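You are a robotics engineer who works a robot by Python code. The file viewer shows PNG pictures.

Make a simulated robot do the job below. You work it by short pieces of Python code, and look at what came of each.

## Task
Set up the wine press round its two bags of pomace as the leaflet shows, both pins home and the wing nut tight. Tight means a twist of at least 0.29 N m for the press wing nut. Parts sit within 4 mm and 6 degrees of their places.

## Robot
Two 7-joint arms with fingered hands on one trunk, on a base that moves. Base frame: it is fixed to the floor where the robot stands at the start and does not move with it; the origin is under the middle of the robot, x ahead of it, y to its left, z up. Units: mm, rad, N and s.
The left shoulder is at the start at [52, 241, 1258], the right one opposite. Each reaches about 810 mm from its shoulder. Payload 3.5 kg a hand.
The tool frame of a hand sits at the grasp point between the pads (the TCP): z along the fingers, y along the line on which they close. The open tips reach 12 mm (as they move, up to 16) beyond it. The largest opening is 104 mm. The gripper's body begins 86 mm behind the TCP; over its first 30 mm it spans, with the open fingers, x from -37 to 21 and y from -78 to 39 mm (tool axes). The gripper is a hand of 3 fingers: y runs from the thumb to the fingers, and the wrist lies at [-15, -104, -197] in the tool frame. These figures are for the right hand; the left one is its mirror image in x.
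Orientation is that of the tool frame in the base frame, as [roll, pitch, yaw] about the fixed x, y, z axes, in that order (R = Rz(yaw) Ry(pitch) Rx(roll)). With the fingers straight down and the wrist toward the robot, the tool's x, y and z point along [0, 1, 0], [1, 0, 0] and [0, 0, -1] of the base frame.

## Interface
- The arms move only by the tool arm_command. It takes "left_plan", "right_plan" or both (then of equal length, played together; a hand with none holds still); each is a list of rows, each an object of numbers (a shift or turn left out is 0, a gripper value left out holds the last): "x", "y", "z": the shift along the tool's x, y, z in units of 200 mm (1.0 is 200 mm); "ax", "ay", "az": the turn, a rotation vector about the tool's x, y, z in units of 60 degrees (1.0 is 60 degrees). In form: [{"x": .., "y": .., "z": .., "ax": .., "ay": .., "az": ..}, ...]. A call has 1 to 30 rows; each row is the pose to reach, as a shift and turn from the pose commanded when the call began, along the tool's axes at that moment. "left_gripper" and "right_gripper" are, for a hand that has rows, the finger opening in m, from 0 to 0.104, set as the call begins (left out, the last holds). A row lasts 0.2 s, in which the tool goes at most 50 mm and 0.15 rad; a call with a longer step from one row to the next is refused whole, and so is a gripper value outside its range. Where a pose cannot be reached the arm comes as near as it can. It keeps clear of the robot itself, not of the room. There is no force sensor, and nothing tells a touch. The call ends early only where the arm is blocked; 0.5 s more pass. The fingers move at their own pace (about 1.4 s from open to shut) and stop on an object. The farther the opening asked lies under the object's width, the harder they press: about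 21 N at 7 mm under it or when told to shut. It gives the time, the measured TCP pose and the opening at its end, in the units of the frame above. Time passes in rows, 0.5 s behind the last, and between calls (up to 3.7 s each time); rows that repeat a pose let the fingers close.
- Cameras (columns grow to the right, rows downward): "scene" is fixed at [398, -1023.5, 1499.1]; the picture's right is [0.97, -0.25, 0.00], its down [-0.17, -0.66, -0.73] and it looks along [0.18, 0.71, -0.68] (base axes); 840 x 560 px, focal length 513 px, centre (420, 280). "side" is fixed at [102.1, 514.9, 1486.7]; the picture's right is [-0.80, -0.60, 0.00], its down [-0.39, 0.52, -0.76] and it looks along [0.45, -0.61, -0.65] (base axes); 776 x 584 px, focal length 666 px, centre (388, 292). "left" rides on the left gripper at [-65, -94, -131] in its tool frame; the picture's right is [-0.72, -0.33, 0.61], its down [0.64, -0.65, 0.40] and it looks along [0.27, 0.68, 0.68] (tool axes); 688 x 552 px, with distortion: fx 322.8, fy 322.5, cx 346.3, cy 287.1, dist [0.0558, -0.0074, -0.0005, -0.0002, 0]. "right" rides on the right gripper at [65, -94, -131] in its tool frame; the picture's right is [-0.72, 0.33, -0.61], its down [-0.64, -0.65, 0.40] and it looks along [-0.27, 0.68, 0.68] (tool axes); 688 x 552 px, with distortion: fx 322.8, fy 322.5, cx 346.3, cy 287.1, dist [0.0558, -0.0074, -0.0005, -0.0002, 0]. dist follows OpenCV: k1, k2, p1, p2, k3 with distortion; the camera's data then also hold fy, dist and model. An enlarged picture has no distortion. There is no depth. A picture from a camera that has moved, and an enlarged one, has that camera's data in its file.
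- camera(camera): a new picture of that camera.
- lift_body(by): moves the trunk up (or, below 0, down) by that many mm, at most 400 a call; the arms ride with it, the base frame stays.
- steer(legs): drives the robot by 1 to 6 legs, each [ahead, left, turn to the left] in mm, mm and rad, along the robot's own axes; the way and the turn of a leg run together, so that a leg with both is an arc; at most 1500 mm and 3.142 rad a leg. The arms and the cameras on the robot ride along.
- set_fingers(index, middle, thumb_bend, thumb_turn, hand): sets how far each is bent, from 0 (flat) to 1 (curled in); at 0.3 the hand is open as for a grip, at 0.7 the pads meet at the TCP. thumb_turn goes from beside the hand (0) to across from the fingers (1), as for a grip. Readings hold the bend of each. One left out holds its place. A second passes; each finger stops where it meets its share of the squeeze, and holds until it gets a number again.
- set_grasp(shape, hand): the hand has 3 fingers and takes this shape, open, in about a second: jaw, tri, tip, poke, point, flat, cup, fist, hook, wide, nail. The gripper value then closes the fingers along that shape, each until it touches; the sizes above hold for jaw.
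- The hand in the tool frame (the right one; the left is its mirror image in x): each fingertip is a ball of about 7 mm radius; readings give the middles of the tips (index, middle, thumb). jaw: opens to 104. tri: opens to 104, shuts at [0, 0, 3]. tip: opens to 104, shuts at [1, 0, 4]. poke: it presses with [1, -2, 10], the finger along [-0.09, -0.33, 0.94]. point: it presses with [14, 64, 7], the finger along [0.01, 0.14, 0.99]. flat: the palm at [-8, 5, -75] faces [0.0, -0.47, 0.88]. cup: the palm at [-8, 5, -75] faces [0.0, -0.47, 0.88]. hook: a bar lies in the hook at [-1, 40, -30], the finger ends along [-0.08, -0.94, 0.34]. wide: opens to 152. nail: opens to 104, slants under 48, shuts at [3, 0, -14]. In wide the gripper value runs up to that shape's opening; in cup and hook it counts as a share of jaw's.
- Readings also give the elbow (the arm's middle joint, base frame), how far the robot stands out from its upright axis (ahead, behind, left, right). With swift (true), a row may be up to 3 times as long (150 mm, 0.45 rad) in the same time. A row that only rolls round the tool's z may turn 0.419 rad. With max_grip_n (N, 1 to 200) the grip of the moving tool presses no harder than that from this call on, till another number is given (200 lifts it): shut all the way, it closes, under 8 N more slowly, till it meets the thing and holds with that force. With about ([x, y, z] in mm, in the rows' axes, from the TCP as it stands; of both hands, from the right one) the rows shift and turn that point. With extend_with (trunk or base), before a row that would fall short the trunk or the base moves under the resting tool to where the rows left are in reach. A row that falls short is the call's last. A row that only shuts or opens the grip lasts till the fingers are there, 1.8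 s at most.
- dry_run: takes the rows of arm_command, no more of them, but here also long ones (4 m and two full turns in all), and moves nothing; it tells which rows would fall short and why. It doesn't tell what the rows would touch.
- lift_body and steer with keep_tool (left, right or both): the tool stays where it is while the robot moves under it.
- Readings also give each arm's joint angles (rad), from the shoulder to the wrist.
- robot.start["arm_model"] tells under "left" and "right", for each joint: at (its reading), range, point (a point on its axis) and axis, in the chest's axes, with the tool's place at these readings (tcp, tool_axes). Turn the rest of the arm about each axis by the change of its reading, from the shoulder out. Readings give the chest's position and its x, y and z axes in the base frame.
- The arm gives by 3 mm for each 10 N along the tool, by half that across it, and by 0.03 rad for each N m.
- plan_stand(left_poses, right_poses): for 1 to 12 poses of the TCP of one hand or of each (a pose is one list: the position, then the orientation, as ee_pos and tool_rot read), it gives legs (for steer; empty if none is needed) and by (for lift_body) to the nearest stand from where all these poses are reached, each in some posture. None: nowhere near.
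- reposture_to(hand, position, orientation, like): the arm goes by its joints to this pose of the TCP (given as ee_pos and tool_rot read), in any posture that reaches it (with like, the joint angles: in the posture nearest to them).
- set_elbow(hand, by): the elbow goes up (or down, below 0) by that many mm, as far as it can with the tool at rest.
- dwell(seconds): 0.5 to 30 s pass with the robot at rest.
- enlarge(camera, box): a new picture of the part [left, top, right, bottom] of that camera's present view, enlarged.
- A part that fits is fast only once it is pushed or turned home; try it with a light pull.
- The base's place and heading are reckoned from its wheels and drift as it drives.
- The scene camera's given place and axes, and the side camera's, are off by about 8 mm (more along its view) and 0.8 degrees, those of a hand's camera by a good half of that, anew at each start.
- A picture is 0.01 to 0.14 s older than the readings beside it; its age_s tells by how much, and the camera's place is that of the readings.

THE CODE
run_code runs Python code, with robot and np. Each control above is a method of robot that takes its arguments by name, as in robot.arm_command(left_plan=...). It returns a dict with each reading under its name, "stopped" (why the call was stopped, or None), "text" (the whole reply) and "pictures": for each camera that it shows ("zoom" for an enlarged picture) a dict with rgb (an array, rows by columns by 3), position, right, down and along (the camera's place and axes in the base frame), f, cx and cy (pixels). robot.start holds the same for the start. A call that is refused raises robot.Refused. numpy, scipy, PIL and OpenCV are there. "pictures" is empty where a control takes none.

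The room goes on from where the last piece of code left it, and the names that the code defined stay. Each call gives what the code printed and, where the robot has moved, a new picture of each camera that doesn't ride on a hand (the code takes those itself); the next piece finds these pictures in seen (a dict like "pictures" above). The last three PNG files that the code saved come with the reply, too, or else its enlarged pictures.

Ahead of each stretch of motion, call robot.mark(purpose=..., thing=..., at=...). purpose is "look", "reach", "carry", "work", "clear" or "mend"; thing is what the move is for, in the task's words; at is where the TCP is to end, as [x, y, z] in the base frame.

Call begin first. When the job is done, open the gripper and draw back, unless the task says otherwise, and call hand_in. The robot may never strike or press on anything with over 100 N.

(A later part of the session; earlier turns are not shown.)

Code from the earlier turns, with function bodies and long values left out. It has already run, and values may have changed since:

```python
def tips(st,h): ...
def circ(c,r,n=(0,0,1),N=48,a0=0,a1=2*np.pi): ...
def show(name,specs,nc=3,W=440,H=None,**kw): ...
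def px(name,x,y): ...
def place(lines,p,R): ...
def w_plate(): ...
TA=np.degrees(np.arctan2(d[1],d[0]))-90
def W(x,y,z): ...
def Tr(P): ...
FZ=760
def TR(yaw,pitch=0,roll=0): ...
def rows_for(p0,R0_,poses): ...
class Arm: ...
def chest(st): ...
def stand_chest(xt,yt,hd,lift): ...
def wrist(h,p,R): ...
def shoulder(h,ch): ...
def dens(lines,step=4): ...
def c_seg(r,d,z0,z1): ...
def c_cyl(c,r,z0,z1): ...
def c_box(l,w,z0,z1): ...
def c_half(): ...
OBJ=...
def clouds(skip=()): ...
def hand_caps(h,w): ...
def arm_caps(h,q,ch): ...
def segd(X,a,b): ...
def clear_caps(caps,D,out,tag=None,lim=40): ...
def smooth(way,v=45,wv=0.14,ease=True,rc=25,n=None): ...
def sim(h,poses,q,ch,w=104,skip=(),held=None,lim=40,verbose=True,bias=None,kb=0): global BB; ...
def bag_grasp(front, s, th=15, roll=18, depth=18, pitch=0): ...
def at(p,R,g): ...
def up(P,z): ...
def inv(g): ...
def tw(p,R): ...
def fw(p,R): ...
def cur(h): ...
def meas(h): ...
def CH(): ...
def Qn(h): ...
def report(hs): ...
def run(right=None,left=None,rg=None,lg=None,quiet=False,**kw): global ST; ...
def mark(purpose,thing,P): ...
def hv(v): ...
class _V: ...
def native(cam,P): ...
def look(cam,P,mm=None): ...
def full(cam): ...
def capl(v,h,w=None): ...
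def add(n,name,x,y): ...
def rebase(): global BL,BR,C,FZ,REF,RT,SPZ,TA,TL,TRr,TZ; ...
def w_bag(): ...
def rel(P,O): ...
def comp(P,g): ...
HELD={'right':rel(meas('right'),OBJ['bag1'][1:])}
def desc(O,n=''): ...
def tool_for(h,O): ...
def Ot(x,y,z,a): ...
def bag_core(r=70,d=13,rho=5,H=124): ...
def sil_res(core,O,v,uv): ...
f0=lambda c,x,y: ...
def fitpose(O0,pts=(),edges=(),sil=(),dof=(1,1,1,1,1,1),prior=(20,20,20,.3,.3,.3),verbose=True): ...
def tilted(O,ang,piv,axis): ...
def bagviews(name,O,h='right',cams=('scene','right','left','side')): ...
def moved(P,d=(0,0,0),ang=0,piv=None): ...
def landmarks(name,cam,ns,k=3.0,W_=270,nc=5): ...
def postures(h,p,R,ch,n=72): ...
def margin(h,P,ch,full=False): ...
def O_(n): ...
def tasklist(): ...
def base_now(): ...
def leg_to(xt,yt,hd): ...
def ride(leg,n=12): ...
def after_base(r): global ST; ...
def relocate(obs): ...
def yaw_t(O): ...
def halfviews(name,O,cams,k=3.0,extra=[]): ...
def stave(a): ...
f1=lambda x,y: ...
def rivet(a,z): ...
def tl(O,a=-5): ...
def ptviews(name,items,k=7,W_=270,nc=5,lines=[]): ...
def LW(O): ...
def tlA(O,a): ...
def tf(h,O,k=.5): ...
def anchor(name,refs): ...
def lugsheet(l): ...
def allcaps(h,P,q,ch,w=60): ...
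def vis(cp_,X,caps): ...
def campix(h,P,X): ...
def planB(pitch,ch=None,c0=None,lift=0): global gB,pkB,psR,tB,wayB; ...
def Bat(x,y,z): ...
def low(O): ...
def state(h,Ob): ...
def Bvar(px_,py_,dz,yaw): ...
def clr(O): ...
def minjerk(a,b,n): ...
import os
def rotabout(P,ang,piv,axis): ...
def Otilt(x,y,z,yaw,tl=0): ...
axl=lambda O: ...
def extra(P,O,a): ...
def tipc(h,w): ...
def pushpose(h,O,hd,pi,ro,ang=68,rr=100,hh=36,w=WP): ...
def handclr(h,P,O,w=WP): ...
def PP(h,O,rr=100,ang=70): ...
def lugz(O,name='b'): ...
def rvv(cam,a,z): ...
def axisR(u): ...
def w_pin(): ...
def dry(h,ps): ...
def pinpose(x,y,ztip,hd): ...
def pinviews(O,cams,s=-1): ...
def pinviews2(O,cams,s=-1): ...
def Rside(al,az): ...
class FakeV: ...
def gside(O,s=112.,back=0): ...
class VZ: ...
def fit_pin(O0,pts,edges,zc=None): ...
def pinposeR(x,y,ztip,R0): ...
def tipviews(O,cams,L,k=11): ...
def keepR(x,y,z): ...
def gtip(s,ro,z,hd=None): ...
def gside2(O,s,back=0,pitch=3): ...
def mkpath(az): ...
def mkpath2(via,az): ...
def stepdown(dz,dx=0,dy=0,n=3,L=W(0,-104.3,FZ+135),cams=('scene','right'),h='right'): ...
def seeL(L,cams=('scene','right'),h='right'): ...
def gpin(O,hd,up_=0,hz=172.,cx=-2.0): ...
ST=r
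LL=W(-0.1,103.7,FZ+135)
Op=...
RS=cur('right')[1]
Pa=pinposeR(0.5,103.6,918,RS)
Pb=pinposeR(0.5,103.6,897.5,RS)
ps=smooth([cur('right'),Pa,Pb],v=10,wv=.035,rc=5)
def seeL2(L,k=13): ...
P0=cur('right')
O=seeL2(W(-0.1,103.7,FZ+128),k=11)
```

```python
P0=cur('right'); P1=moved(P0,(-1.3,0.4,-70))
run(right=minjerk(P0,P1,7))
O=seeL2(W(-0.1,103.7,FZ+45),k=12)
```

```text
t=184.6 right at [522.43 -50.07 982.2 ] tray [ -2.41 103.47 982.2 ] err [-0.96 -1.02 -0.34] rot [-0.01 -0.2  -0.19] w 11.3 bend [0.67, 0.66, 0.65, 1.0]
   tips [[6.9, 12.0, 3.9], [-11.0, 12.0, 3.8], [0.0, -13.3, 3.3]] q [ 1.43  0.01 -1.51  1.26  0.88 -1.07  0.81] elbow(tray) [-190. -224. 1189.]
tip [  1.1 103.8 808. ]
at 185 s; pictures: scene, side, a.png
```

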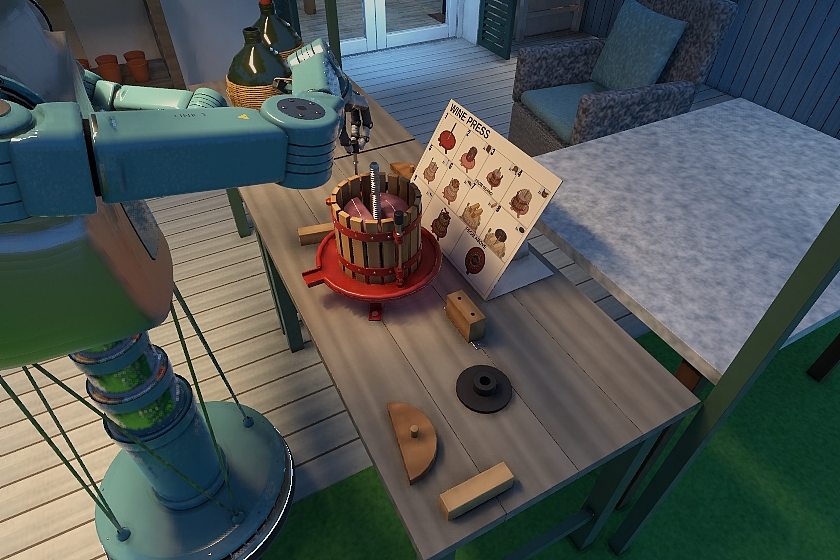

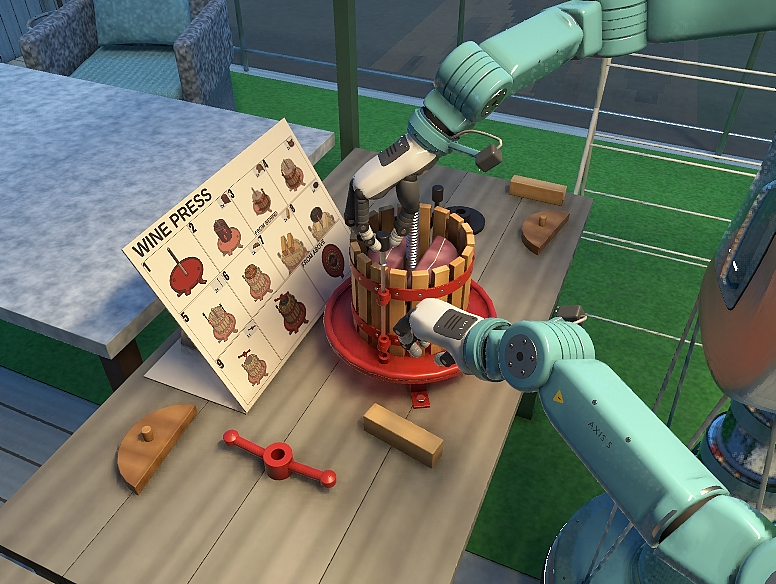

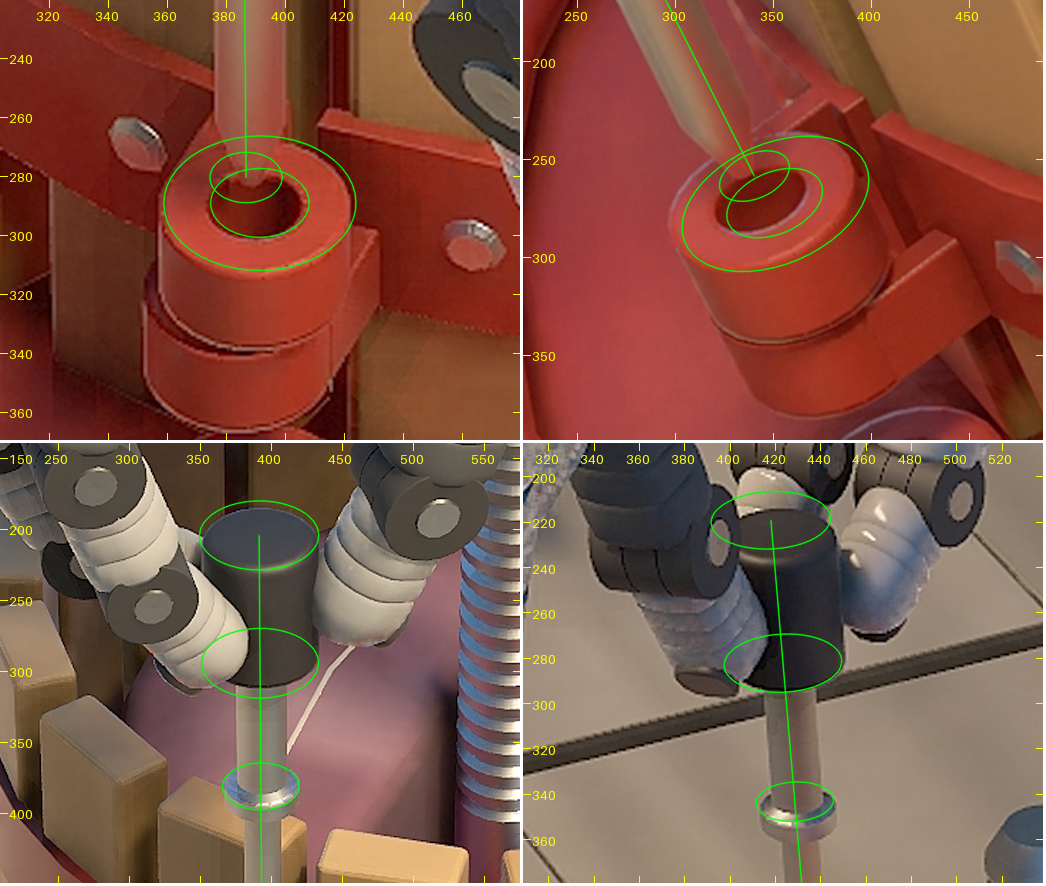

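```python
P0=cur('right'); ps=[moved(P0,(-0.2,0.2,-d)) for d in (2.5,7,13,20,28,35,41,45,46.5)]
run(right=ps)
Oh=(W(0.4,103.6,762.5),np.eye(3)); c1=W(0,104,905); c2=W(0,104,780)
show('a',[(look(cam,c,70),c,7) for cam,c in (('side',c1),('left',c1),('side',c2),('left',c2))],nc=2,W=500,H=440,gain=1.5,lines=place(w_pin(),*Oh))
```

```text
t=186.8 right at [524.14 -48.47 936.3 ] tray [ -0.39 104.64 936.3 ] err [0.98 0.43 0.26] rot [ 0.03 -0.24 -0.08] w 11.5 bend [0.67, 0.66, 0.65, 1.0]
   tips [[5.7, 11.5, 3.7], [-11.0, 12.0, 3.8], [0.5, -14.0, 1.8]] q [ 1.35 -0.01 -1.54  1.19  0.81 -0.99  0.81] elbow(tray) [-197. -217. 1165.]
at 187 s; pictures: scene, side, a.png
```

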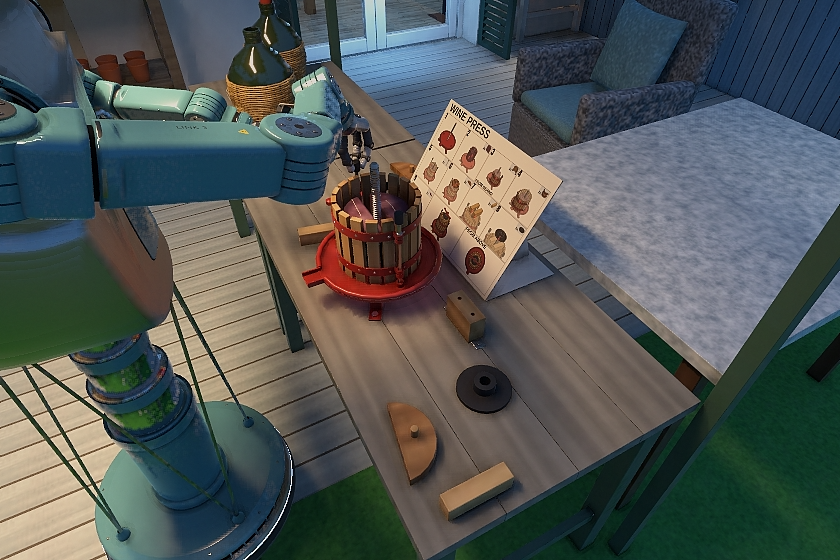

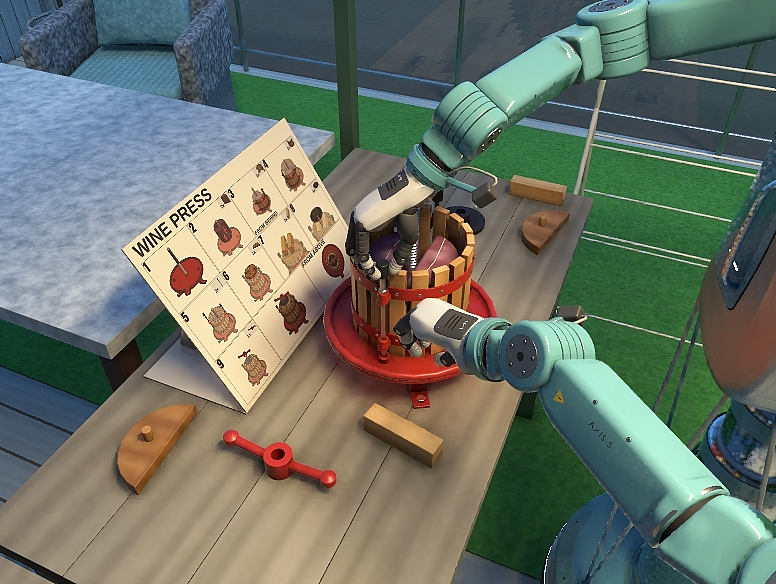

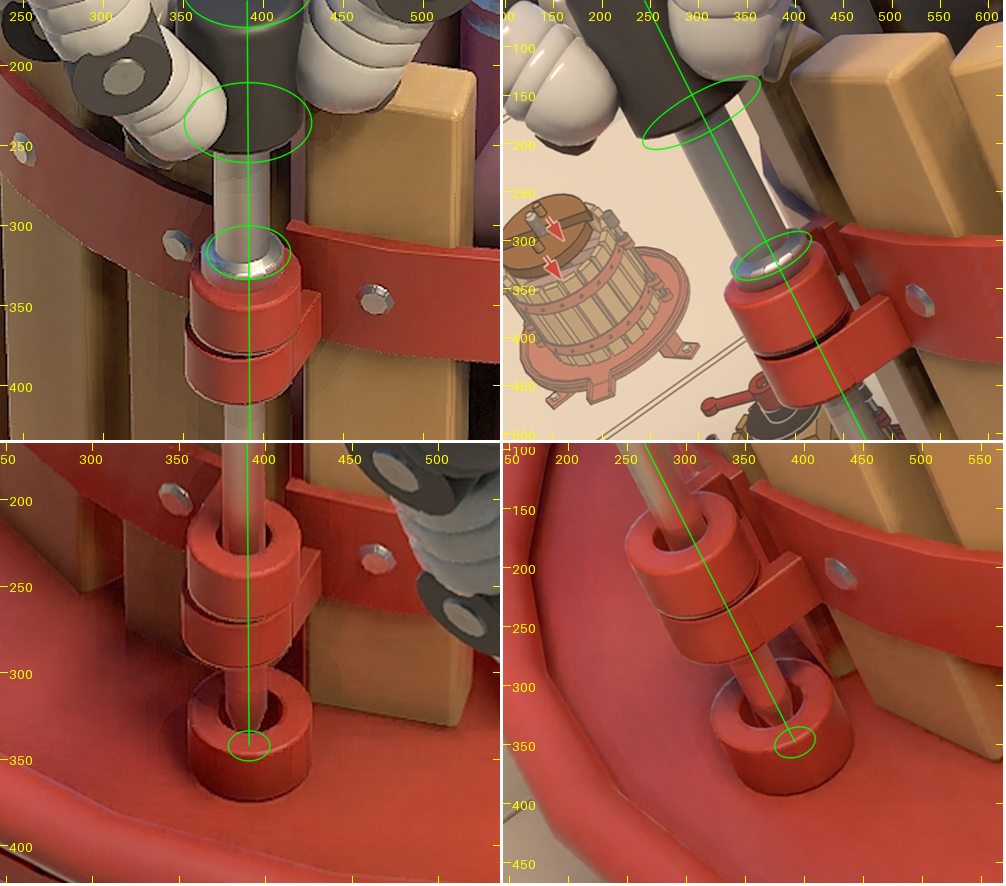

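```python
OBJ['pin2']=(OBJ['pin2'][0],W(0.6,103.8,762.5),np.eye(3))
OR=O_('plateR'); desc(OR); desc(O_('plateL'))
def gknob(O,hdw,up_=0,h='right',pitch=2):
    R=TR(hdw,pitch); X=O[0]+O[1]@[40,0,29.5+up_]
    return (X-R@[-2.0 if h=='right' else 2.0,1.0,3.4],R)
ch=CH(); OF=Ot(-2,0,125,180)
for h0 in (-135,-120,-105,-90,-75,-66,45,60,75,90):
    G=gknob(OR,TA+h0); gg=rel(G,OR); Pf=comp(OF,inv(gg))
    a=margin('right',G,ch,True); b=margin('right',Pf,ch,True); c_=margin('right',up(Pf,60),ch)
    o=sim('right',[Pf],None,ch,20,skip=('plateR',),verbose=False)[1]
    print(h0,(h0+191+180)%360-180,'%.2f %.2f %.2f'%(a[0],b[0],c_),a[1],b[1],sorted([(v[0],k) for k,v in o.items()])[:2])
```

```text
 tray pos [-162.23 -397.45  700.17] above floor -60.3 yaw -11.04 up axis (deg, tray x,y) [0. 0.]
 tray pos [218.72 338.27 700.09] above floor -60.4 yaw 4.11 up axis (deg, tray x,y) [0. 0.]
-135 56 0.32 0.78 0.76 [ 0.63 -0.07  0.5   0.89 -0.91 -1.69  2.07] [ 1.05  0.38 -1.21  1.6   0.92 -1.    0.14] [(2.5, ('palm', 'spindle')), (5.4, ('mid', 'spindle'))]
-120 71 0.33 0.77 0.74 [ 0.49 -0.07  0.33  1.08 -0.84 -1.65  1.87] [ 1.09  0.37 -1.2   1.48  1.2  -0.98 -0.28] [(6.0, ('palm', 'spindle')), (13.3, ('mid', 'spindle'))]
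-105 86 0.39 0.72 0.70 [ 0.36 -0.01  0.18  1.25 -0.74 -1.59  1.7 ] [ 1.13  0.32 -1.2   1.32  1.45 -1.05 -0.69] [(9.7, ('palm', 'spindle')), (14.8, ('idx', 'halfB'))]
-90 101 0.48 0.64 0.63 [ 0.24  0.08  0.05  1.39 -0.61 -1.52  1.56] [ 1.17  0.24 -1.19  1.12  1.62 -1.2  -1.06] [(10.2, ('idx', 'halfB')), (11.5, ('tip', 'halfB'))]
-75 116 0.58 0.53 0.52 [ 0.14  0.2  -0.06  1.5  -0.47 -1.43  1.44] [ 1.29  0.13 -1.35  0.88  1.86 -1.31 -1.41] [(7.1, ('idx', 'halfB')), (8.4, ('tip', 'halfB'))]
-66 125 0.65 0.33 0.45 [ 0.09  0.28 -0.11  1.56 -0.39 -1.35  1.36] [ 1.45  0.04 -1.74  0.68  2.28 -1.31 -1.69] [(6.1, ('idx', 'halfB')), (7.4, ('tip', 'halfB'))]
45 -124 0.91 -9.00 -9.00 [ 0.31  1.   -0.74  1.26  1.88 -0.58 -1.23] None [(2.3, ('thb', 'spindle')), (4.4, ('mid', 'halfB'))]
60 -109 0.75 -9.00 -9.00 [ 0.46  0.97 -0.86  1.1   2.04 -0.79 -1.57] None [(7.2, ('mid', 'halfB')), (8.5, ('tip', 'halfB'))]
75 -94 0.56 -9.00 -0.07 [ 0.73  0.94 -1.23  0.91  2.27 -0.95 -1.89] None [(11.8, ('mid', 'halfB')), (12.0, ('palm', 'spindle'))]
90 -79 0.34 0.05 0.08 [ 0.93  0.83 -1.55  0.69  2.44 -1.13 -2.17] [ 1.32 -0.35 -1.54  0.67  0.81 -1.93  2.4 ] [(9.1, ('palm', 'spindle')), (16.1, ('idx', 'spindle'))]
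at 187 s; pictures: none, as the robot has not moved
```

```python
import inspect,time
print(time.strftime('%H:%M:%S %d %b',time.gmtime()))
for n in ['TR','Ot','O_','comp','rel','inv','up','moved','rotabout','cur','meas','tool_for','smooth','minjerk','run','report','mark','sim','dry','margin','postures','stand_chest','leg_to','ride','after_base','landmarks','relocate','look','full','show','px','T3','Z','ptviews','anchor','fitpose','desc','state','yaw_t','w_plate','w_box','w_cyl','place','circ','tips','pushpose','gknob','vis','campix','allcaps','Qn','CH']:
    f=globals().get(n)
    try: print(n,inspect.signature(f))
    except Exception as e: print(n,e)
print({k:desc(v) for k,v in OBJ.items()})
print(HELD)
import os; print(os.listdir('.')[-40:])
```

```text
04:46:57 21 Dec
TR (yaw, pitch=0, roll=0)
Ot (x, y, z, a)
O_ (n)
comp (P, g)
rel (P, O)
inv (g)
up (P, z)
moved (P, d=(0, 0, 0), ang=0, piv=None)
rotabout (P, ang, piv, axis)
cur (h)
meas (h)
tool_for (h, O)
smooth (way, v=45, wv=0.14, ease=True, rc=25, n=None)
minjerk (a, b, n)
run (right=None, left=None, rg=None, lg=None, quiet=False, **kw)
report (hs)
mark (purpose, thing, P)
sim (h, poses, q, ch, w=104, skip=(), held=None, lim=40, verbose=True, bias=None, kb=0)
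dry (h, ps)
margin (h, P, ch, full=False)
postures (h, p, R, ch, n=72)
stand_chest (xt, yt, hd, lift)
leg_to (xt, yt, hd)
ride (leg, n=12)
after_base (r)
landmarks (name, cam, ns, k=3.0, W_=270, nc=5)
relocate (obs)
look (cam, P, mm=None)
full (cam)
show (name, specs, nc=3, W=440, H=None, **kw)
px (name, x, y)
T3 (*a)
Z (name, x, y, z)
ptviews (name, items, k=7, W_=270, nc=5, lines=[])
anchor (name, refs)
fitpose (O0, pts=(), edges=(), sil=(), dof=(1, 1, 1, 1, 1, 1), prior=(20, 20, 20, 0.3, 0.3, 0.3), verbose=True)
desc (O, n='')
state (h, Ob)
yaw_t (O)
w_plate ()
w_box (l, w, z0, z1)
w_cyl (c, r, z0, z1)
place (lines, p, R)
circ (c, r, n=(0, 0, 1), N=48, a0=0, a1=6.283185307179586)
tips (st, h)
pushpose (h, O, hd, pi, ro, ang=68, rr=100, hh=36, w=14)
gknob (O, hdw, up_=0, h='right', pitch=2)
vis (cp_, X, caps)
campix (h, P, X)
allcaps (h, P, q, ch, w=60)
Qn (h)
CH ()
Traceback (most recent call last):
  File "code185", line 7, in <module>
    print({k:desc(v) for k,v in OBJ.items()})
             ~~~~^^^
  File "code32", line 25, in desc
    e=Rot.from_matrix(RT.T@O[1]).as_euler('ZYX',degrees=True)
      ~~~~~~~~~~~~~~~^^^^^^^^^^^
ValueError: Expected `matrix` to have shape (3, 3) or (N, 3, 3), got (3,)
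at 187 s; pictures: none, as the robot has not moved
```

```python
for k,v in OBJ.items():
    try: print(k,v)
    except Exception as e: print(k,e)
print(HELD)
for h in ['right','left']:
    print(h,cur(h),Qn(h))
for k in ['plateR','plateL','blockR','blockL','disc','nut']:
    try: desc(O_(k),k)
    except Exception as e: print(k,e)
import dis
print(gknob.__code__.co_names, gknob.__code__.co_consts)
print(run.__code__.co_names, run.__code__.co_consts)
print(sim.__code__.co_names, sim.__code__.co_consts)
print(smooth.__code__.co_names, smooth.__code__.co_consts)
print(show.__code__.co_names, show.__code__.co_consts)
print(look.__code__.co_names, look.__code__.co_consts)
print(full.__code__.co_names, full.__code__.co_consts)
a=full('scene'); b=full('side')
print(type(a))
```

```text
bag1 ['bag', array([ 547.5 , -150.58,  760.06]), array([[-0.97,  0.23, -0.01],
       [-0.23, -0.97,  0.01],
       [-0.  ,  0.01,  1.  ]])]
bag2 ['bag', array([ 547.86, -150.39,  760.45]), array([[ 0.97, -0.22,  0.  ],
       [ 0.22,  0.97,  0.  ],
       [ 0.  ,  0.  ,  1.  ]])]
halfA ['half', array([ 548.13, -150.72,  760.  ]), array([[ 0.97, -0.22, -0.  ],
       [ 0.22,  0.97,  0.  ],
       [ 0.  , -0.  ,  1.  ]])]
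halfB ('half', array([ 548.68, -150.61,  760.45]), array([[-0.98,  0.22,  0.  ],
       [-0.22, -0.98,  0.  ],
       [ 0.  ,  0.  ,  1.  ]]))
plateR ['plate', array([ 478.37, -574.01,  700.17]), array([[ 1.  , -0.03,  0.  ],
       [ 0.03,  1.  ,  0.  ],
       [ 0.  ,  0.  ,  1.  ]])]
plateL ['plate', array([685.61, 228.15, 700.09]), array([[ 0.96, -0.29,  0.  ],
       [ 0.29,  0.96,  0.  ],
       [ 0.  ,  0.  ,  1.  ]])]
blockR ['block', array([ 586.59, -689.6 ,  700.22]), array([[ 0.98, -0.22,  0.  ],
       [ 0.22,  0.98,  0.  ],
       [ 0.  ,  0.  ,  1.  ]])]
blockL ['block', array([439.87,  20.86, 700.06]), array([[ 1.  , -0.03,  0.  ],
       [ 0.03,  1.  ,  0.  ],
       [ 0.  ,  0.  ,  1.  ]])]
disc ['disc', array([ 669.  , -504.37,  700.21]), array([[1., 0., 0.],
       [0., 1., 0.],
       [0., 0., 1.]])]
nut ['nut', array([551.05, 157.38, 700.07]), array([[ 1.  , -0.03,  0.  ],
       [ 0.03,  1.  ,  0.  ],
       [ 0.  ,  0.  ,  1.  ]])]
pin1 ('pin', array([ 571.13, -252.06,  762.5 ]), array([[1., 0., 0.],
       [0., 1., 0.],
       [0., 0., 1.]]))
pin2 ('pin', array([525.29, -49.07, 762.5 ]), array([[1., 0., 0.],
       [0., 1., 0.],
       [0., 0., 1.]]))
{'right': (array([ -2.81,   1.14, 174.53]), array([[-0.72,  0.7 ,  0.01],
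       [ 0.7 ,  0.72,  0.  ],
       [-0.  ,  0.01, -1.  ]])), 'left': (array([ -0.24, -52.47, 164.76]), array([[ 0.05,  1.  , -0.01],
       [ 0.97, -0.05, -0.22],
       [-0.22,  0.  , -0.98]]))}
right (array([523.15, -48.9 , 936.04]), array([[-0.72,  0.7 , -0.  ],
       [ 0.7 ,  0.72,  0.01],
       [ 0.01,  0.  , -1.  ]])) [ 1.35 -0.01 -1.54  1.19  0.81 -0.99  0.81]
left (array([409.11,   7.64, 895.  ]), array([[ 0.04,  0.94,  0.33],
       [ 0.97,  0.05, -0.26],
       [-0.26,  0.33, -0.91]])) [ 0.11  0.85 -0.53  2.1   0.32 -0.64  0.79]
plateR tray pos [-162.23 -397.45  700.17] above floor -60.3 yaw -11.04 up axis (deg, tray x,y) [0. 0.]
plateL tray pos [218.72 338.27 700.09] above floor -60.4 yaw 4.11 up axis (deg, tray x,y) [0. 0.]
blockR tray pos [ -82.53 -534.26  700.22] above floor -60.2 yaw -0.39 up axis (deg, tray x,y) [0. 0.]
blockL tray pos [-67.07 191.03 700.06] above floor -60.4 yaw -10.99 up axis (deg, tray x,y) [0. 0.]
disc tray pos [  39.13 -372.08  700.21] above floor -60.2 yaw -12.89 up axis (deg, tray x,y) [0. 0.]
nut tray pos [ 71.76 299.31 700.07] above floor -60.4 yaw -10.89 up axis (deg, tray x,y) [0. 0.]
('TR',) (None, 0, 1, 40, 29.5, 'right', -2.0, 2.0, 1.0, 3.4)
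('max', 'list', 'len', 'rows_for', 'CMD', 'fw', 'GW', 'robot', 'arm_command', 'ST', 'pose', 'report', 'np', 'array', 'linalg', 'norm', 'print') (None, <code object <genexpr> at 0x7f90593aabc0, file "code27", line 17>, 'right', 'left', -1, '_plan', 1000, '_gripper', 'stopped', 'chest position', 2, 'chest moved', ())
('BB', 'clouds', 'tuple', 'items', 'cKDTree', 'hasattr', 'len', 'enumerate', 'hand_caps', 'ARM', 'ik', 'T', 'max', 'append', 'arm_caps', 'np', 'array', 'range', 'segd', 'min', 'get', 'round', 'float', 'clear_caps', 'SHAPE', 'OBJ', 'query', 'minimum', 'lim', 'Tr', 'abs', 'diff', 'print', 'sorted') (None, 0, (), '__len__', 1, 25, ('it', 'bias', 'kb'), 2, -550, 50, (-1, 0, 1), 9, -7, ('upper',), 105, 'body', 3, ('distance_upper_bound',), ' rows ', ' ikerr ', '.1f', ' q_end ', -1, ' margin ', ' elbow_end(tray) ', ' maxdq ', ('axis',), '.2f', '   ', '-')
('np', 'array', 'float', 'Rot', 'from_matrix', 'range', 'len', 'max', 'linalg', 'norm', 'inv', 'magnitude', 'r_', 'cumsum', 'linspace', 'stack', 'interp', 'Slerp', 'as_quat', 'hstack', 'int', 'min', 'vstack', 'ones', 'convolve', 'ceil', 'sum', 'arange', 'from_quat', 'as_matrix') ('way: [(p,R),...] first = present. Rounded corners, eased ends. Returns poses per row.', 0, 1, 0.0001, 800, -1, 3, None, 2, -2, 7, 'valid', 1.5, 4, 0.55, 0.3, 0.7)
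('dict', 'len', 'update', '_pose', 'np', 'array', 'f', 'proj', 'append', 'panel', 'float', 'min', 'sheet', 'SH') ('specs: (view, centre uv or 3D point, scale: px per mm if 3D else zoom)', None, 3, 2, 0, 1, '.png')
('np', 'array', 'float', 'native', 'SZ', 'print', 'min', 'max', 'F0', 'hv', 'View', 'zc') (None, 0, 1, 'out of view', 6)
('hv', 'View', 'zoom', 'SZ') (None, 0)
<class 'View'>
at 187 s; pictures: 811_zoom.png, 812_zoom.png
```

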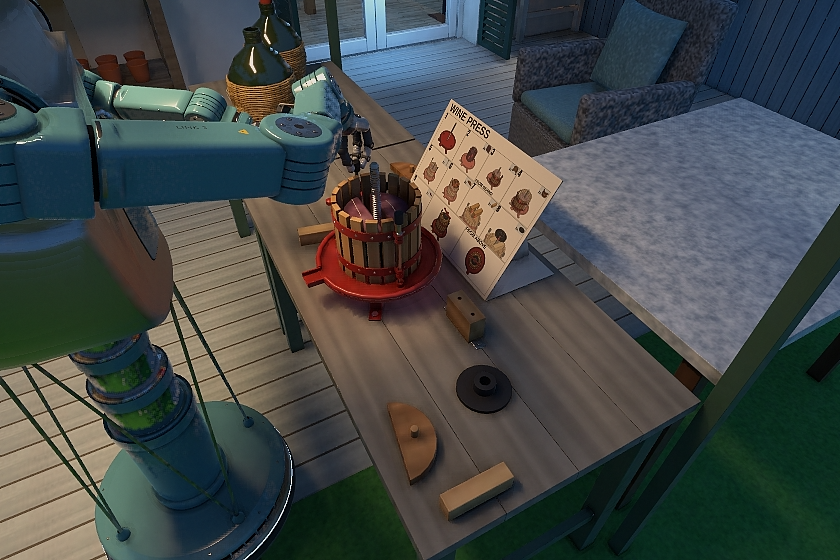

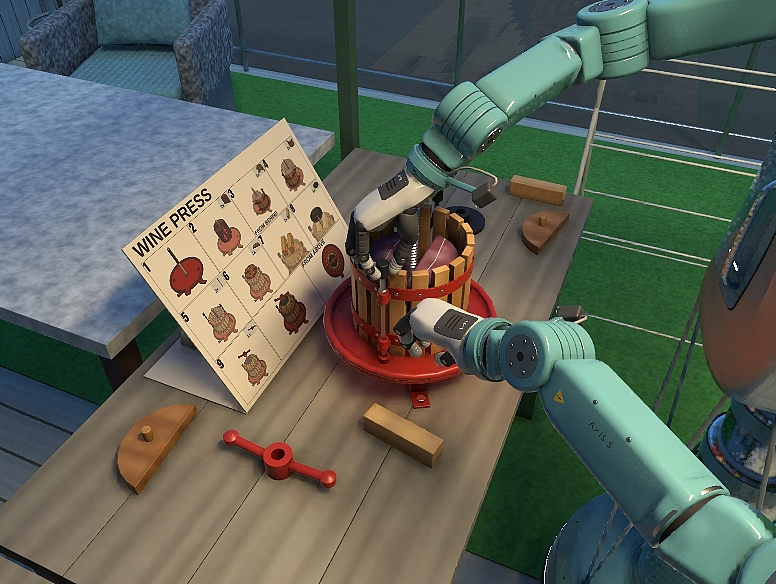

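```python
r1=robot.enlarge(camera='side',box=[190,190,370,400])
r2=robot.enlarge(camera='scene',box=[410,160,550,290])
r3=robot.enlarge(camera='side',box=[260,190,360,290])
```

```text
at 187 s; pictures: 813_zoom.png, 814_zoom.png, 815_zoom.png
```

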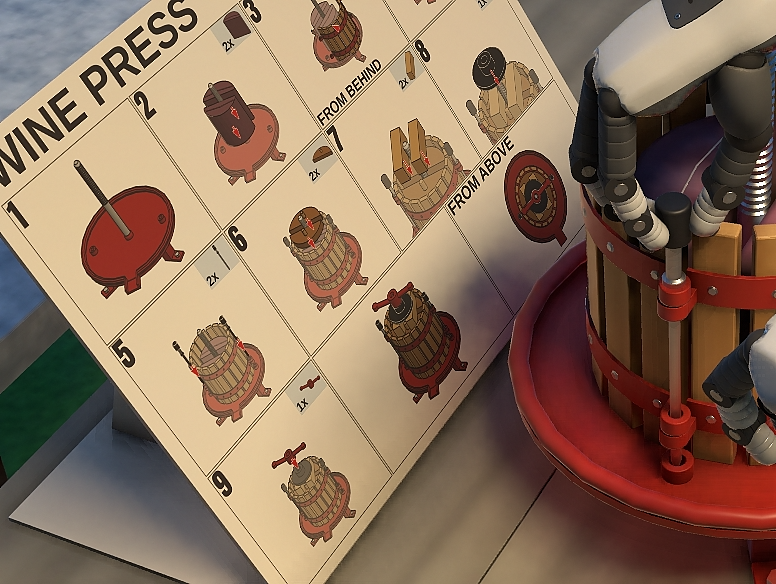

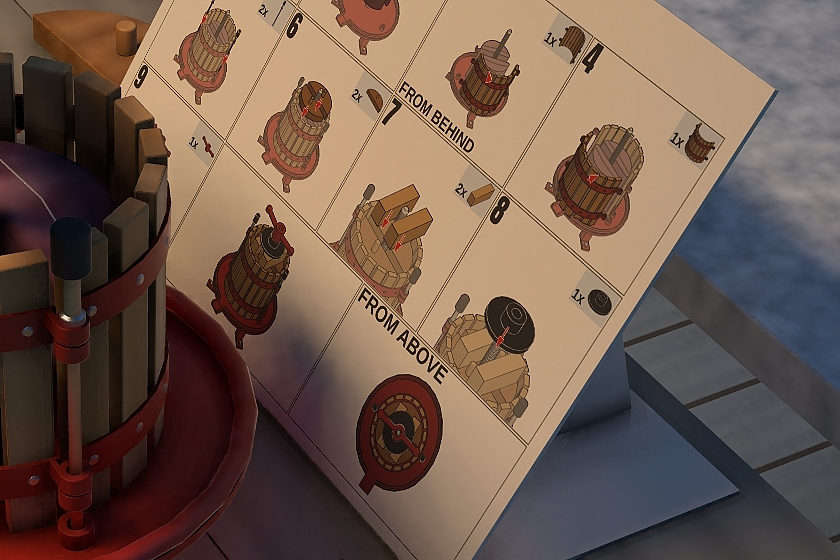

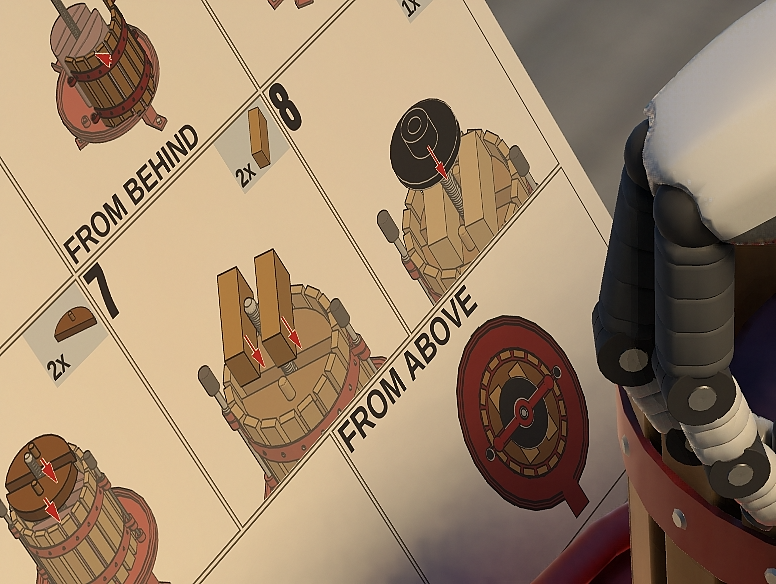

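```python
TAd=12.89
O=O_('plateR')
P0=cur('right')
for hd in [-90,-100,-110]:
    G=gknob(O,hd+TAd)
    print(hd,Tr(G[0]).round(1),G[0].round(1))
    way=[P0,up(P0,100),(W(-30,60,1050),TR(15+TAd)),(W(-80,-120,1030),TR(-30+TAd)),(up(G,170)[0]*1.0+np.array([0,40,0]),TR(hd+10+TAd)),up(G,70),G]
    ps=smooth(way,v=45,wv=0.13)
    out=sim('right',ps,Qn('right'),CH(),40,skip=('pin2',))
print(type(out), len(out) if hasattr(out,'__len__') else None)
```

```text
-90 [-121. -404.  733.] [ 520.  -571.2  733. ]
right rows 23 ikerr 0.1 q_end [ 0.89  0.76 -1.54  1.39  0.6  -1.53  2.52] margin [1.43 0.4  1.02 0.43 1.93 0.   0.48] elbow_end(tray) [-311. -438. 1090.] maxdq 0.18
    [(-1.2, 'tip-plateR', 22), (13.4, 'mid-plateR', 22), (14.3, 'idx-plateR', 22), (18.6, 'tip-table', 22), (20.3, 'thb-plateR', 22), (26.9, 'tip-halfB', 0), (33.1, 'tip-halfA', 0), (33.4, 'mid-table', 22), (34.3, 'idx-table', 22)]
-100 [-120.8 -404.4  733. ] [ 520.3 -571.5  733. ]
right rows 25 ikerr 0.0 q_end [ 0.93  0.71 -1.58  1.3   0.72 -1.56  2.62] margin [1.43 0.4  0.99 0.45 1.93 0.   0.38] elbow_end(tray) [-298. -426. 1092.] maxdq 0.17
    [(-1.3, 'tip-plateR', 24), (13.3, 'mid-plateR', 24), (14.2, 'idx-plateR', 24), (18.6, 'tip-table', 24), (20.4, 'thb-plateR', 24), (26.3, 'tip-halfB', 0), (32.6, 'tip-halfA', 0), (33.4, 'mid-table', 24), (34.3, 'idx-table', 24)]
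-110 [-120.7 -404.7  733. ] [ 520.5 -571.9  733. ]
right rows 26 ikerr 0.1 q_end [ 0.98  0.67 -1.61  1.19  0.86 -1.57  2.71] margin [1.43 0.4  0.95 0.47 1.91 0.   0.27] elbow_end(tray) [-286. -414. 1095.] maxdq 0.18
    [(-1.3, 'tip-plateR', 25), (13.3, 'mid-plateR', 25), (14.1, 'idx-plateR', 25), (18.6, 'tip-table', 25), (20.3, 'thb-plateR', 25), (26.7, 'tip-halfB', 0), (32.9, 'tip-halfA', 0), (33.4, 'mid-table', 25), (34.3, 'idx-table', 25)]
<class 'tuple'> 2
at 187 s; pictures: none, as the robot has not moved
```

```python
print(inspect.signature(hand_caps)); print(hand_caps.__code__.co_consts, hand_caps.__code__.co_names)
for w in [0,10,14,20,26,30,40,50,60,80,104]:
    c=hand_caps('right',np.zeros(3),np.eye(3),w) if len(inspect.signature(hand_caps).parameters)>=4 else None
    print(w,[(x[0],np.round(x[1],1),np.round(x[2],1),x[3]) if isinstance(x[0],str) else x for x in c][:0], end=' ')
    print([ [np.round(y,1) if not isinstance(y,str) else y for y in x] for x in c if any(isinstance(y,str) and y=='tip' for y in x)])
print({k:v for k,v in ST.items() if k not in('pictures','text')})
```

```text
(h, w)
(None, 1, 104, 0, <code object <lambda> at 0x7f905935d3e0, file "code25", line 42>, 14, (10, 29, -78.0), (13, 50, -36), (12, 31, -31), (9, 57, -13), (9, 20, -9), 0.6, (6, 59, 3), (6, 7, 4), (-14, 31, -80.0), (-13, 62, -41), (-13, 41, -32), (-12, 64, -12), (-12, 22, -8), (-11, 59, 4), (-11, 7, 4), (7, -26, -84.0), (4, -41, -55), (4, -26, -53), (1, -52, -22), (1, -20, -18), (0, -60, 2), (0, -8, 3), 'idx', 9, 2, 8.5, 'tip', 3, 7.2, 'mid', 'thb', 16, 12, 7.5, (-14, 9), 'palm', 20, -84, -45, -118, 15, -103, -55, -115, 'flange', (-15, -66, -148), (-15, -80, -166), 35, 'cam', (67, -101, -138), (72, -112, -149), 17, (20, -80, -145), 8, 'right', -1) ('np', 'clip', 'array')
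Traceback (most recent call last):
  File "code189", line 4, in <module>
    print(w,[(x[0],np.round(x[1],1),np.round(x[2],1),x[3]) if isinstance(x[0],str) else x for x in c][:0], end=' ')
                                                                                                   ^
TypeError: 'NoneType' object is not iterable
at 187 s; pictures: none, as the robot has not moved
```

```python
for w in [0,10,14,20,26,30,40,50,60,80,104]:
    c=hand_caps('right',w)
    print(w,[ [np.round(y,1) if not isinstance(y,str) else y for y in x] for x in c if any(isinstance(y,str) and y=='tip' for y in x)])
print({k:v for k,v in ST.items() if k not in('pictures','text')})
print(tips(ST,'right'),tips(ST,'left'))
```

```text
0 [['tip', array([ 9., 20., -9.]), array([6., 7., 4.]), np.float64(7.2)], ['tip', array([-12.,  22.,  -8.]), array([-11.,   7.,   4.]), np.float64(7.2)], ['tip', array([  1., -20., -18.]), array([ 0., -8.,  3.]), np.float64(7.5)]]
10 [['tip', array([ 9. , 23.6, -8.7]), array([ 6. , 12. ,  5.1]), np.float64(7.2)], ['tip', array([-12. ,  26. ,  -7.7]), array([-11. ,  12. ,   5.2]), np.float64(7.2)], ['tip', array([  1. , -23.1, -17.7]), array([  0. , -13. ,   4.1]), np.float64(7.5)]]
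14 [['tip', array([ 9. , 25. , -8.6]), array([ 6. , 14. ,  5.5]), np.float64(7.2)], ['tip', array([-12. ,  27.7,  -7.6]), array([-11. ,  14. ,   5.6]), np.float64(7.2)], ['tip', array([  1. , -24.3, -17.6]), array([  0. , -15. ,   4.5]), np.float64(7.5)]]
20 [['tip', array([ 9. , 27.1, -8.5]), array([ 6., 17.,  6.]), np.float64(7.2)], ['tip', array([-12. ,  30.1,  -7.5]), array([-11. ,  17. ,   6.2]), np.float64(7.2)], ['tip', array([  1. , -26.2, -17.5]), array([  0., -18.,   5.]), np.float64(7.5)]]
26 [['tip', array([ 9. , 29.2, -8.4]), array([ 6. , 20. ,  6.4]), np.float64(7.2)], ['tip', array([-12. ,  32.5,  -7.4]), array([-11. ,  20. ,   6.6]), np.float64(7.2)], ['tip', array([  1. , -28. , -17.4]), array([  0. , -21. ,   5.4]), np.float64(7.5)]]
30 [['tip', array([ 9. , 30.7, -8.4]), array([ 6. , 22. ,  6.6]), np.float64(7.2)], ['tip', array([-12. ,  34.1,  -7.4]), array([-11. ,  22. ,   6.9]), np.float64(7.2)], ['tip', array([  1. , -29.2, -17.4]), array([  0. , -23. ,   5.6]), np.float64(7.5)]]
40 [['tip', array([ 9. , 34.2, -8.6]), array([ 6. , 27. ,  6.9]), np.float64(7.2)], ['tip', array([-12. ,  38.2,  -7.6]), array([-11. ,  27. ,   7.3]), np.float64(7.2)], ['tip', array([  1. , -32.3, -17.6]), array([  0. , -28. ,   5.9]), np.float64(7.5)]]
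50 [['tip', array([ 9. , 37.8, -8.8]), array([ 6., 32.,  7.]), np.float64(7.2)], ['tip', array([-12. ,  42.2,  -7.8]), array([-11. ,  32. ,   7.5]), np.float64(7.2)], ['tip', array([  1. , -35.4, -17.8]), array([  0., -33.,   6.]), np.float64(7.5)]]
60 [['tip', array([ 9. , 41.3, -9.3]), array([ 6. , 37. ,  6.8]), np.float64(7.2)], ['tip', array([-12. ,  46.2,  -8.3]), array([-11. ,  37. ,   7.4]), np.float64(7.2)], ['tip', array([  1. , -38.5, -18.3]), array([  0. , -38. ,   5.8]), np.float64(7.5)]]
80 [['tip', array([  9. ,  48.5, -10.6]), array([ 6. , 47. ,  5.7]), np.float64(7.2)], ['tip', array([-12. ,  54.3,  -9.6]), array([-11. ,  47. ,   6.5]), np.float64(7.2)], ['tip', array([  1. , -44.6, -19.6]), array([  0. , -48. ,   4.7]), np.float64(7.5)]]
104 [['tip', array([  9.,  57., -13.]), array([ 6., 59.,  3.]), np.float64(7.2)], ['tip', array([-12.,  64., -12.]), array([-11.,  59.,   4.]), np.float64(7.2)], ['tip', array([  1., -52., -22.]), array([  0., -60.,   2.]), np.float64(7.5)]]
{'stopped': None, 'time': 186.8, 'left_ee_pos': [407.7, 9.2, 894.9], 'left_tool_rot': [2.793, 0.258, 1.533], 'left_grip_width': 14.6, 'left_shape': 'jaw', 'left_bend': [0.66, 0.65, 0.65, 1.0], 'left_fingertips': [[-5.5, 13.6, 3.7], [10.3, 13.7, 4.0], [-0.3, -14.9, 3.1]], 'left_joint angles': [0.113, 0.855, -0.525, 2.105, 0.321, -0.641, 0.789], 'left_elbow': [-11.3, 181.1, 1047.3], 'right_ee_pos': [523.6, -44.7, 936.3], 'right_tool_rot': [3.135, -0.004, 2.373], 'right_grip_width': 11.5, 'right_shape': 'jaw', 'right_bend': [0.67, 0.66, 0.65, 1.0], 'right_fingertips': [[5.7, 11.5, 3.7], [-11.0, 12.0, 3.8], [0.5, -14.0, 1.8]], 'right_joint angles': [1.349, -0.007, -1.543, 1.192, 0.813, -0.988, 0.813], 'right_elbow': [404.9, -402.4, 1165.2], "right joints allow a turn about the tool's z of":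 [1.047, -1.047], 'trunk travel left (down, up)': [-353.0, 401.0], 'robot x, y, heading': [25.1, -282.6, 0.248], 'stands out': [599.0, 240.0, 536.0, 294.0], 'chest position': [52.6, -276.3, 1257.8], 'chest axes': [[0.9657, 0.2439, -0.0888], [-0.2449, 0.9696, 0.0001], [0.0861, 0.0217, 0.996]]}
[[527.5  -32.44 932.7 ]
 [539.86 -43.69 932.54]
 [513.51 -54.4  934.41]] [[421.55   3.65 897.43]
 [422.32  18.85 893.16]
 [394.68   7.36 887.24]]
at 187 s; pictures: none, as the robot has not moved
```

```python
O=O_('plateR')
P0=cur('right')
G=gknob(O,-98+TAd,1.5)
A=up(P0,85)
ps1=[P0,P0]+minjerk(P0,A,5)
way=[A,(W(-35,45,1052),TR(12+TAd)),(W(-80,-130,1025),TR(-32+TAd)),(up(G,175)[0]+np.array([0,45,0]),TR(-88+TAd)),up(G,85),up(G,45)]
ps2=smooth(way,v=45,wv=0.13)
out=sim('right',ps1+ps2,Qn('right'),CH(),34,skip=('pin2',))
mark('clear','second pin',A)
r=run(right=ps1,rg=34,max_grip_n=200)
mark('reach','half plate',G)
r=run(right=ps2)
kn=O[0]+O[1]@np.array([40,0,38.])
vr=look('right',kn,170); vs=look('scene',kn,170); vd=look('side',kn,170)
L=place(w_plate(),*O)
show('a',[(vr,kn,3.2),(vs,kn,3.2),(vd,kn,3.2)],nc=3,W=560,lines=L)
```

```text
right rows 28 ikerr 0.1 q_end [ 0.99  0.81 -1.56  1.5   0.74 -1.66  2.61] margin [1.44 0.39 1.01 0.45 1.92 0.   0.39] elbow_end(tray) [-303. -450. 1115.] maxdq 0.18
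    [(3.0, 'tip-halfB', 1), (15.2, 'tip-halfA', 1), (24.3, 'thb-halfB', 0), (28.0, 'mid-halfA', 1), (32.1, 'tip-plateR', 27), (36.8, 'thb-halfA', 1), (38.9, 'tip-spindle', 11), (39.0, 'idx-halfA', 1)]
t=189.6 right at [ 523.74  -47.97 1020.1 ] tray [  -0.67  105.22 1020.1 ] err [ 0.58  0.93 -0.94] rot [-0.09 -0.2  -0.13] w 33.2 bend [0.57, 0.57, 0.57, 1.0]
   tips [[6.1, 23.9, 4.1], [-10.9, 24.1, 4.2], [0.9, -25.7, 3.3]] q [ 1.49  0.01 -1.46  1.28  0.93 -1.13  0.79] elbow(tray) [-192. -224. 1209.]
t=194.2 right at [ 519.09 -573.26  779.2 ] tray [-122.38 -405.8   779.2 ] err [-1.16 -1.83 -0.34] rot [-0.11  0.11  0.12] w 33.2 bend [0.57, 0.57, 0.57, 1.0]
   tips [[6.1, 23.9, 4.1], [-10.9, 24.1, 4.2], [0.9, -25.7, 3.3]] q [ 1.21  0.79 -1.9   1.49  0.91 -1.53  2.72] elbow(tray) [-278. -442. 1148.]
chest moved [ 0.8 -0.5  2.3]
at 194 s; pictures: scene, side, a.png
```

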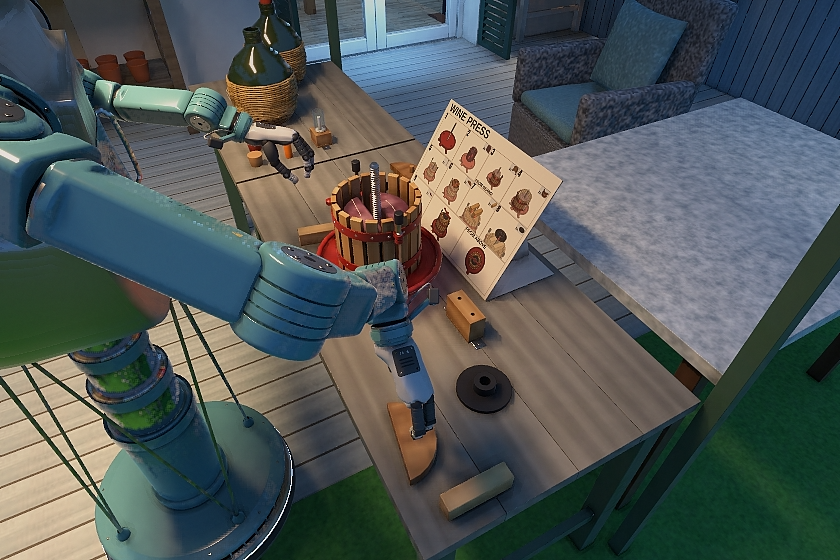

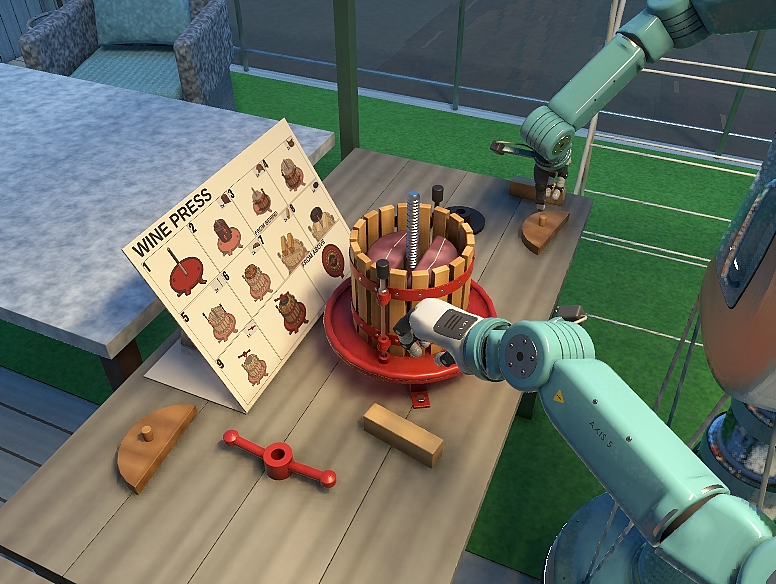

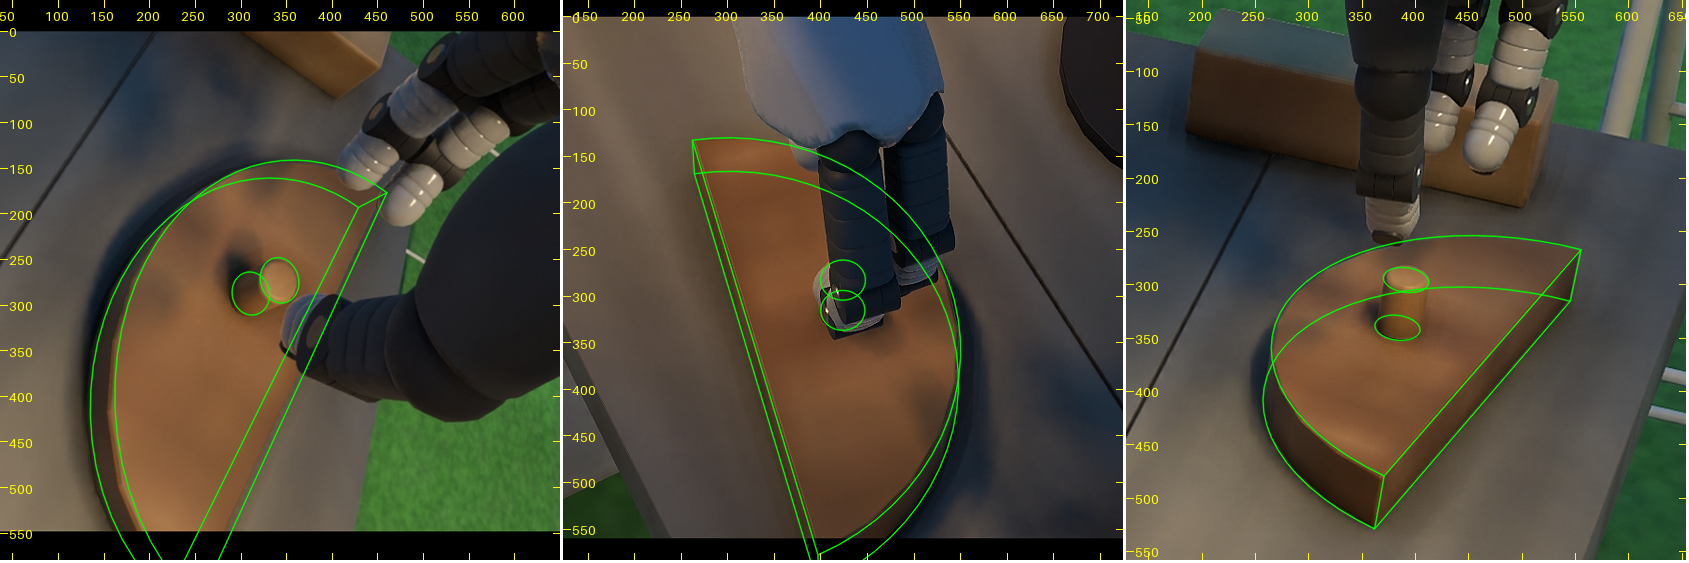

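```python
tp=tips(ST,'right'); print(tp)
vr=look('right',kn,70); vd=look('side',kn+np.array([0,0,20]),110); vs=look('scene',kn+np.array([0,0,20]),110)
Lt=L+[circ(t,7,n=np.array(vd.pos if hasattr(vd,'pos') else [102,515,1487])-t) for t in tp]
Ls=L+[circ(t,7,n=np.array([398,-1023,1499])-t) for t in tp]
show('a',[(vr,kn,9),(vd,kn+np.array([0,0,20]),6.5),(vs,kn+np.array([0,0,20]),6.5)],nc=3,W=560,lines=Lt,gain=1.3)
print([a for a in dir(vr) if not a.startswith('_')])
```

```text
[[ 528.13 -592.89  775.96]
 [ 511.22 -594.62  775.91]
 [ 518.49 -543.96  774.96]]
['R0', 'cam', 'cx', 'cy', 'f', 'p0', 'rep', 'rgb']
at 194 s; pictures: a.png
```

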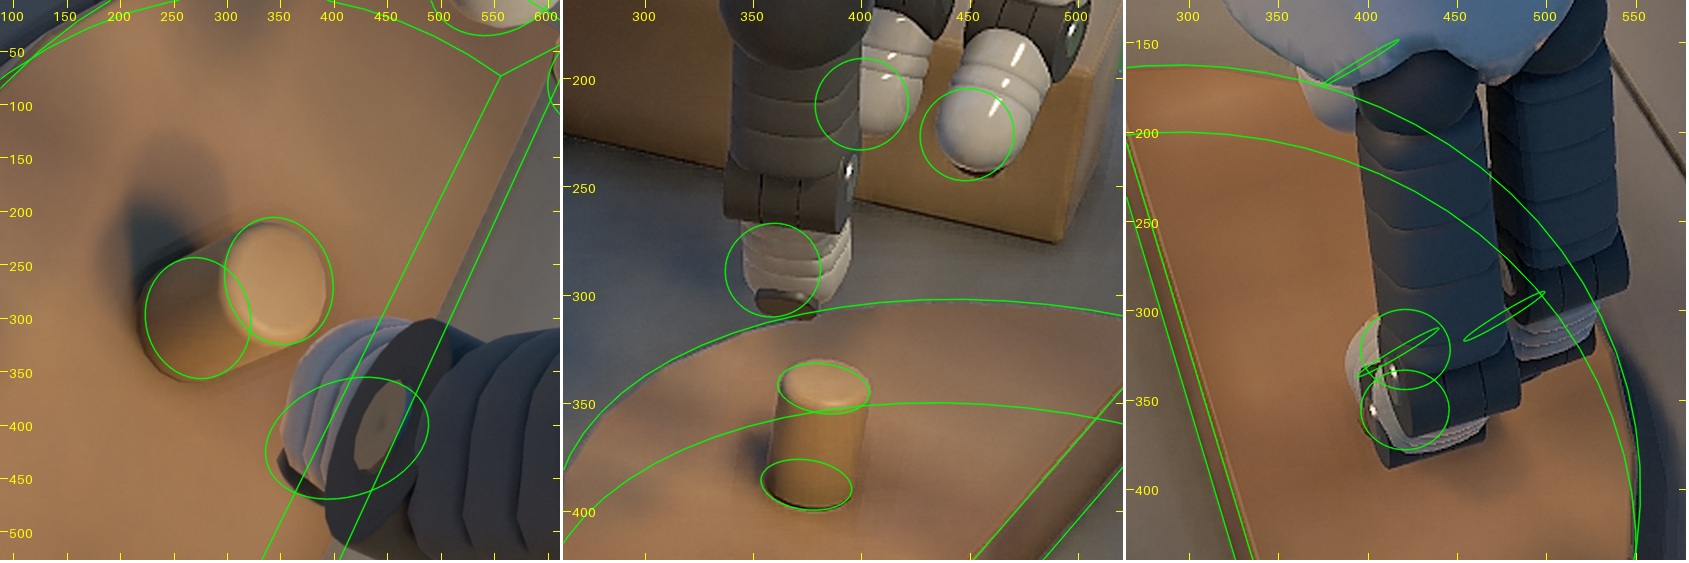

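```python
Gc=(G[0]+np.array([1.6,1.9,0.2]),G[1])
mark('reach','half plate',Gc)
r=run(right=minjerk(cur('right'),Gc,4))
r=run(right=[Gc]*3,rg=0,max_grip_n=8)
vr=look('right',kn,170); vd=look('side',kn,170); vs=look('scene',kn,170)
show('a',[(vr,kn,3.6),(vd,kn,3.6),(vs,kn,3.6)],nc=3,W=560,lines=L,gain=1.3)
```

```text
t=195.4 right at [ 522.39 -570.97  734.5 ] tray [-118.64 -404.3   734.5 ] err [ 0.54 -1.43 -0.24] rot [-0.11  0.11  0.12] w 33.2 bend [0.57, 0.57, 0.57, 1.0]
   tips [[6.1, 23.9, 4.1], [-10.9, 24.1, 4.2], [0.9, -25.7, 3.3]] q [ 1.13  0.69 -1.93  1.31  0.9  -1.43  2.71] elbow(tray) [-271. -423. 1125.]
t=197.3 right at [ 522.29 -571.27  734.5 ] tray [-118.81 -404.57  734.5 ] err [ 0.44 -1.73 -0.24] rot [-0.1  -0.01  0.12] w 6.2 bend [0.71, 0.68, 0.66, 1.0]
   tips [[5.2, 5.2, 2.7], [-11.9, 9.9, 3.7], [1.5, -11.4, 1.8]] q [ 1.13  0.69 -1.93  1.31  0.9  -1.43  2.71] elbow(tray) [-271. -423. 1125.]
at 197 s; pictures: scene, side, a.png
```

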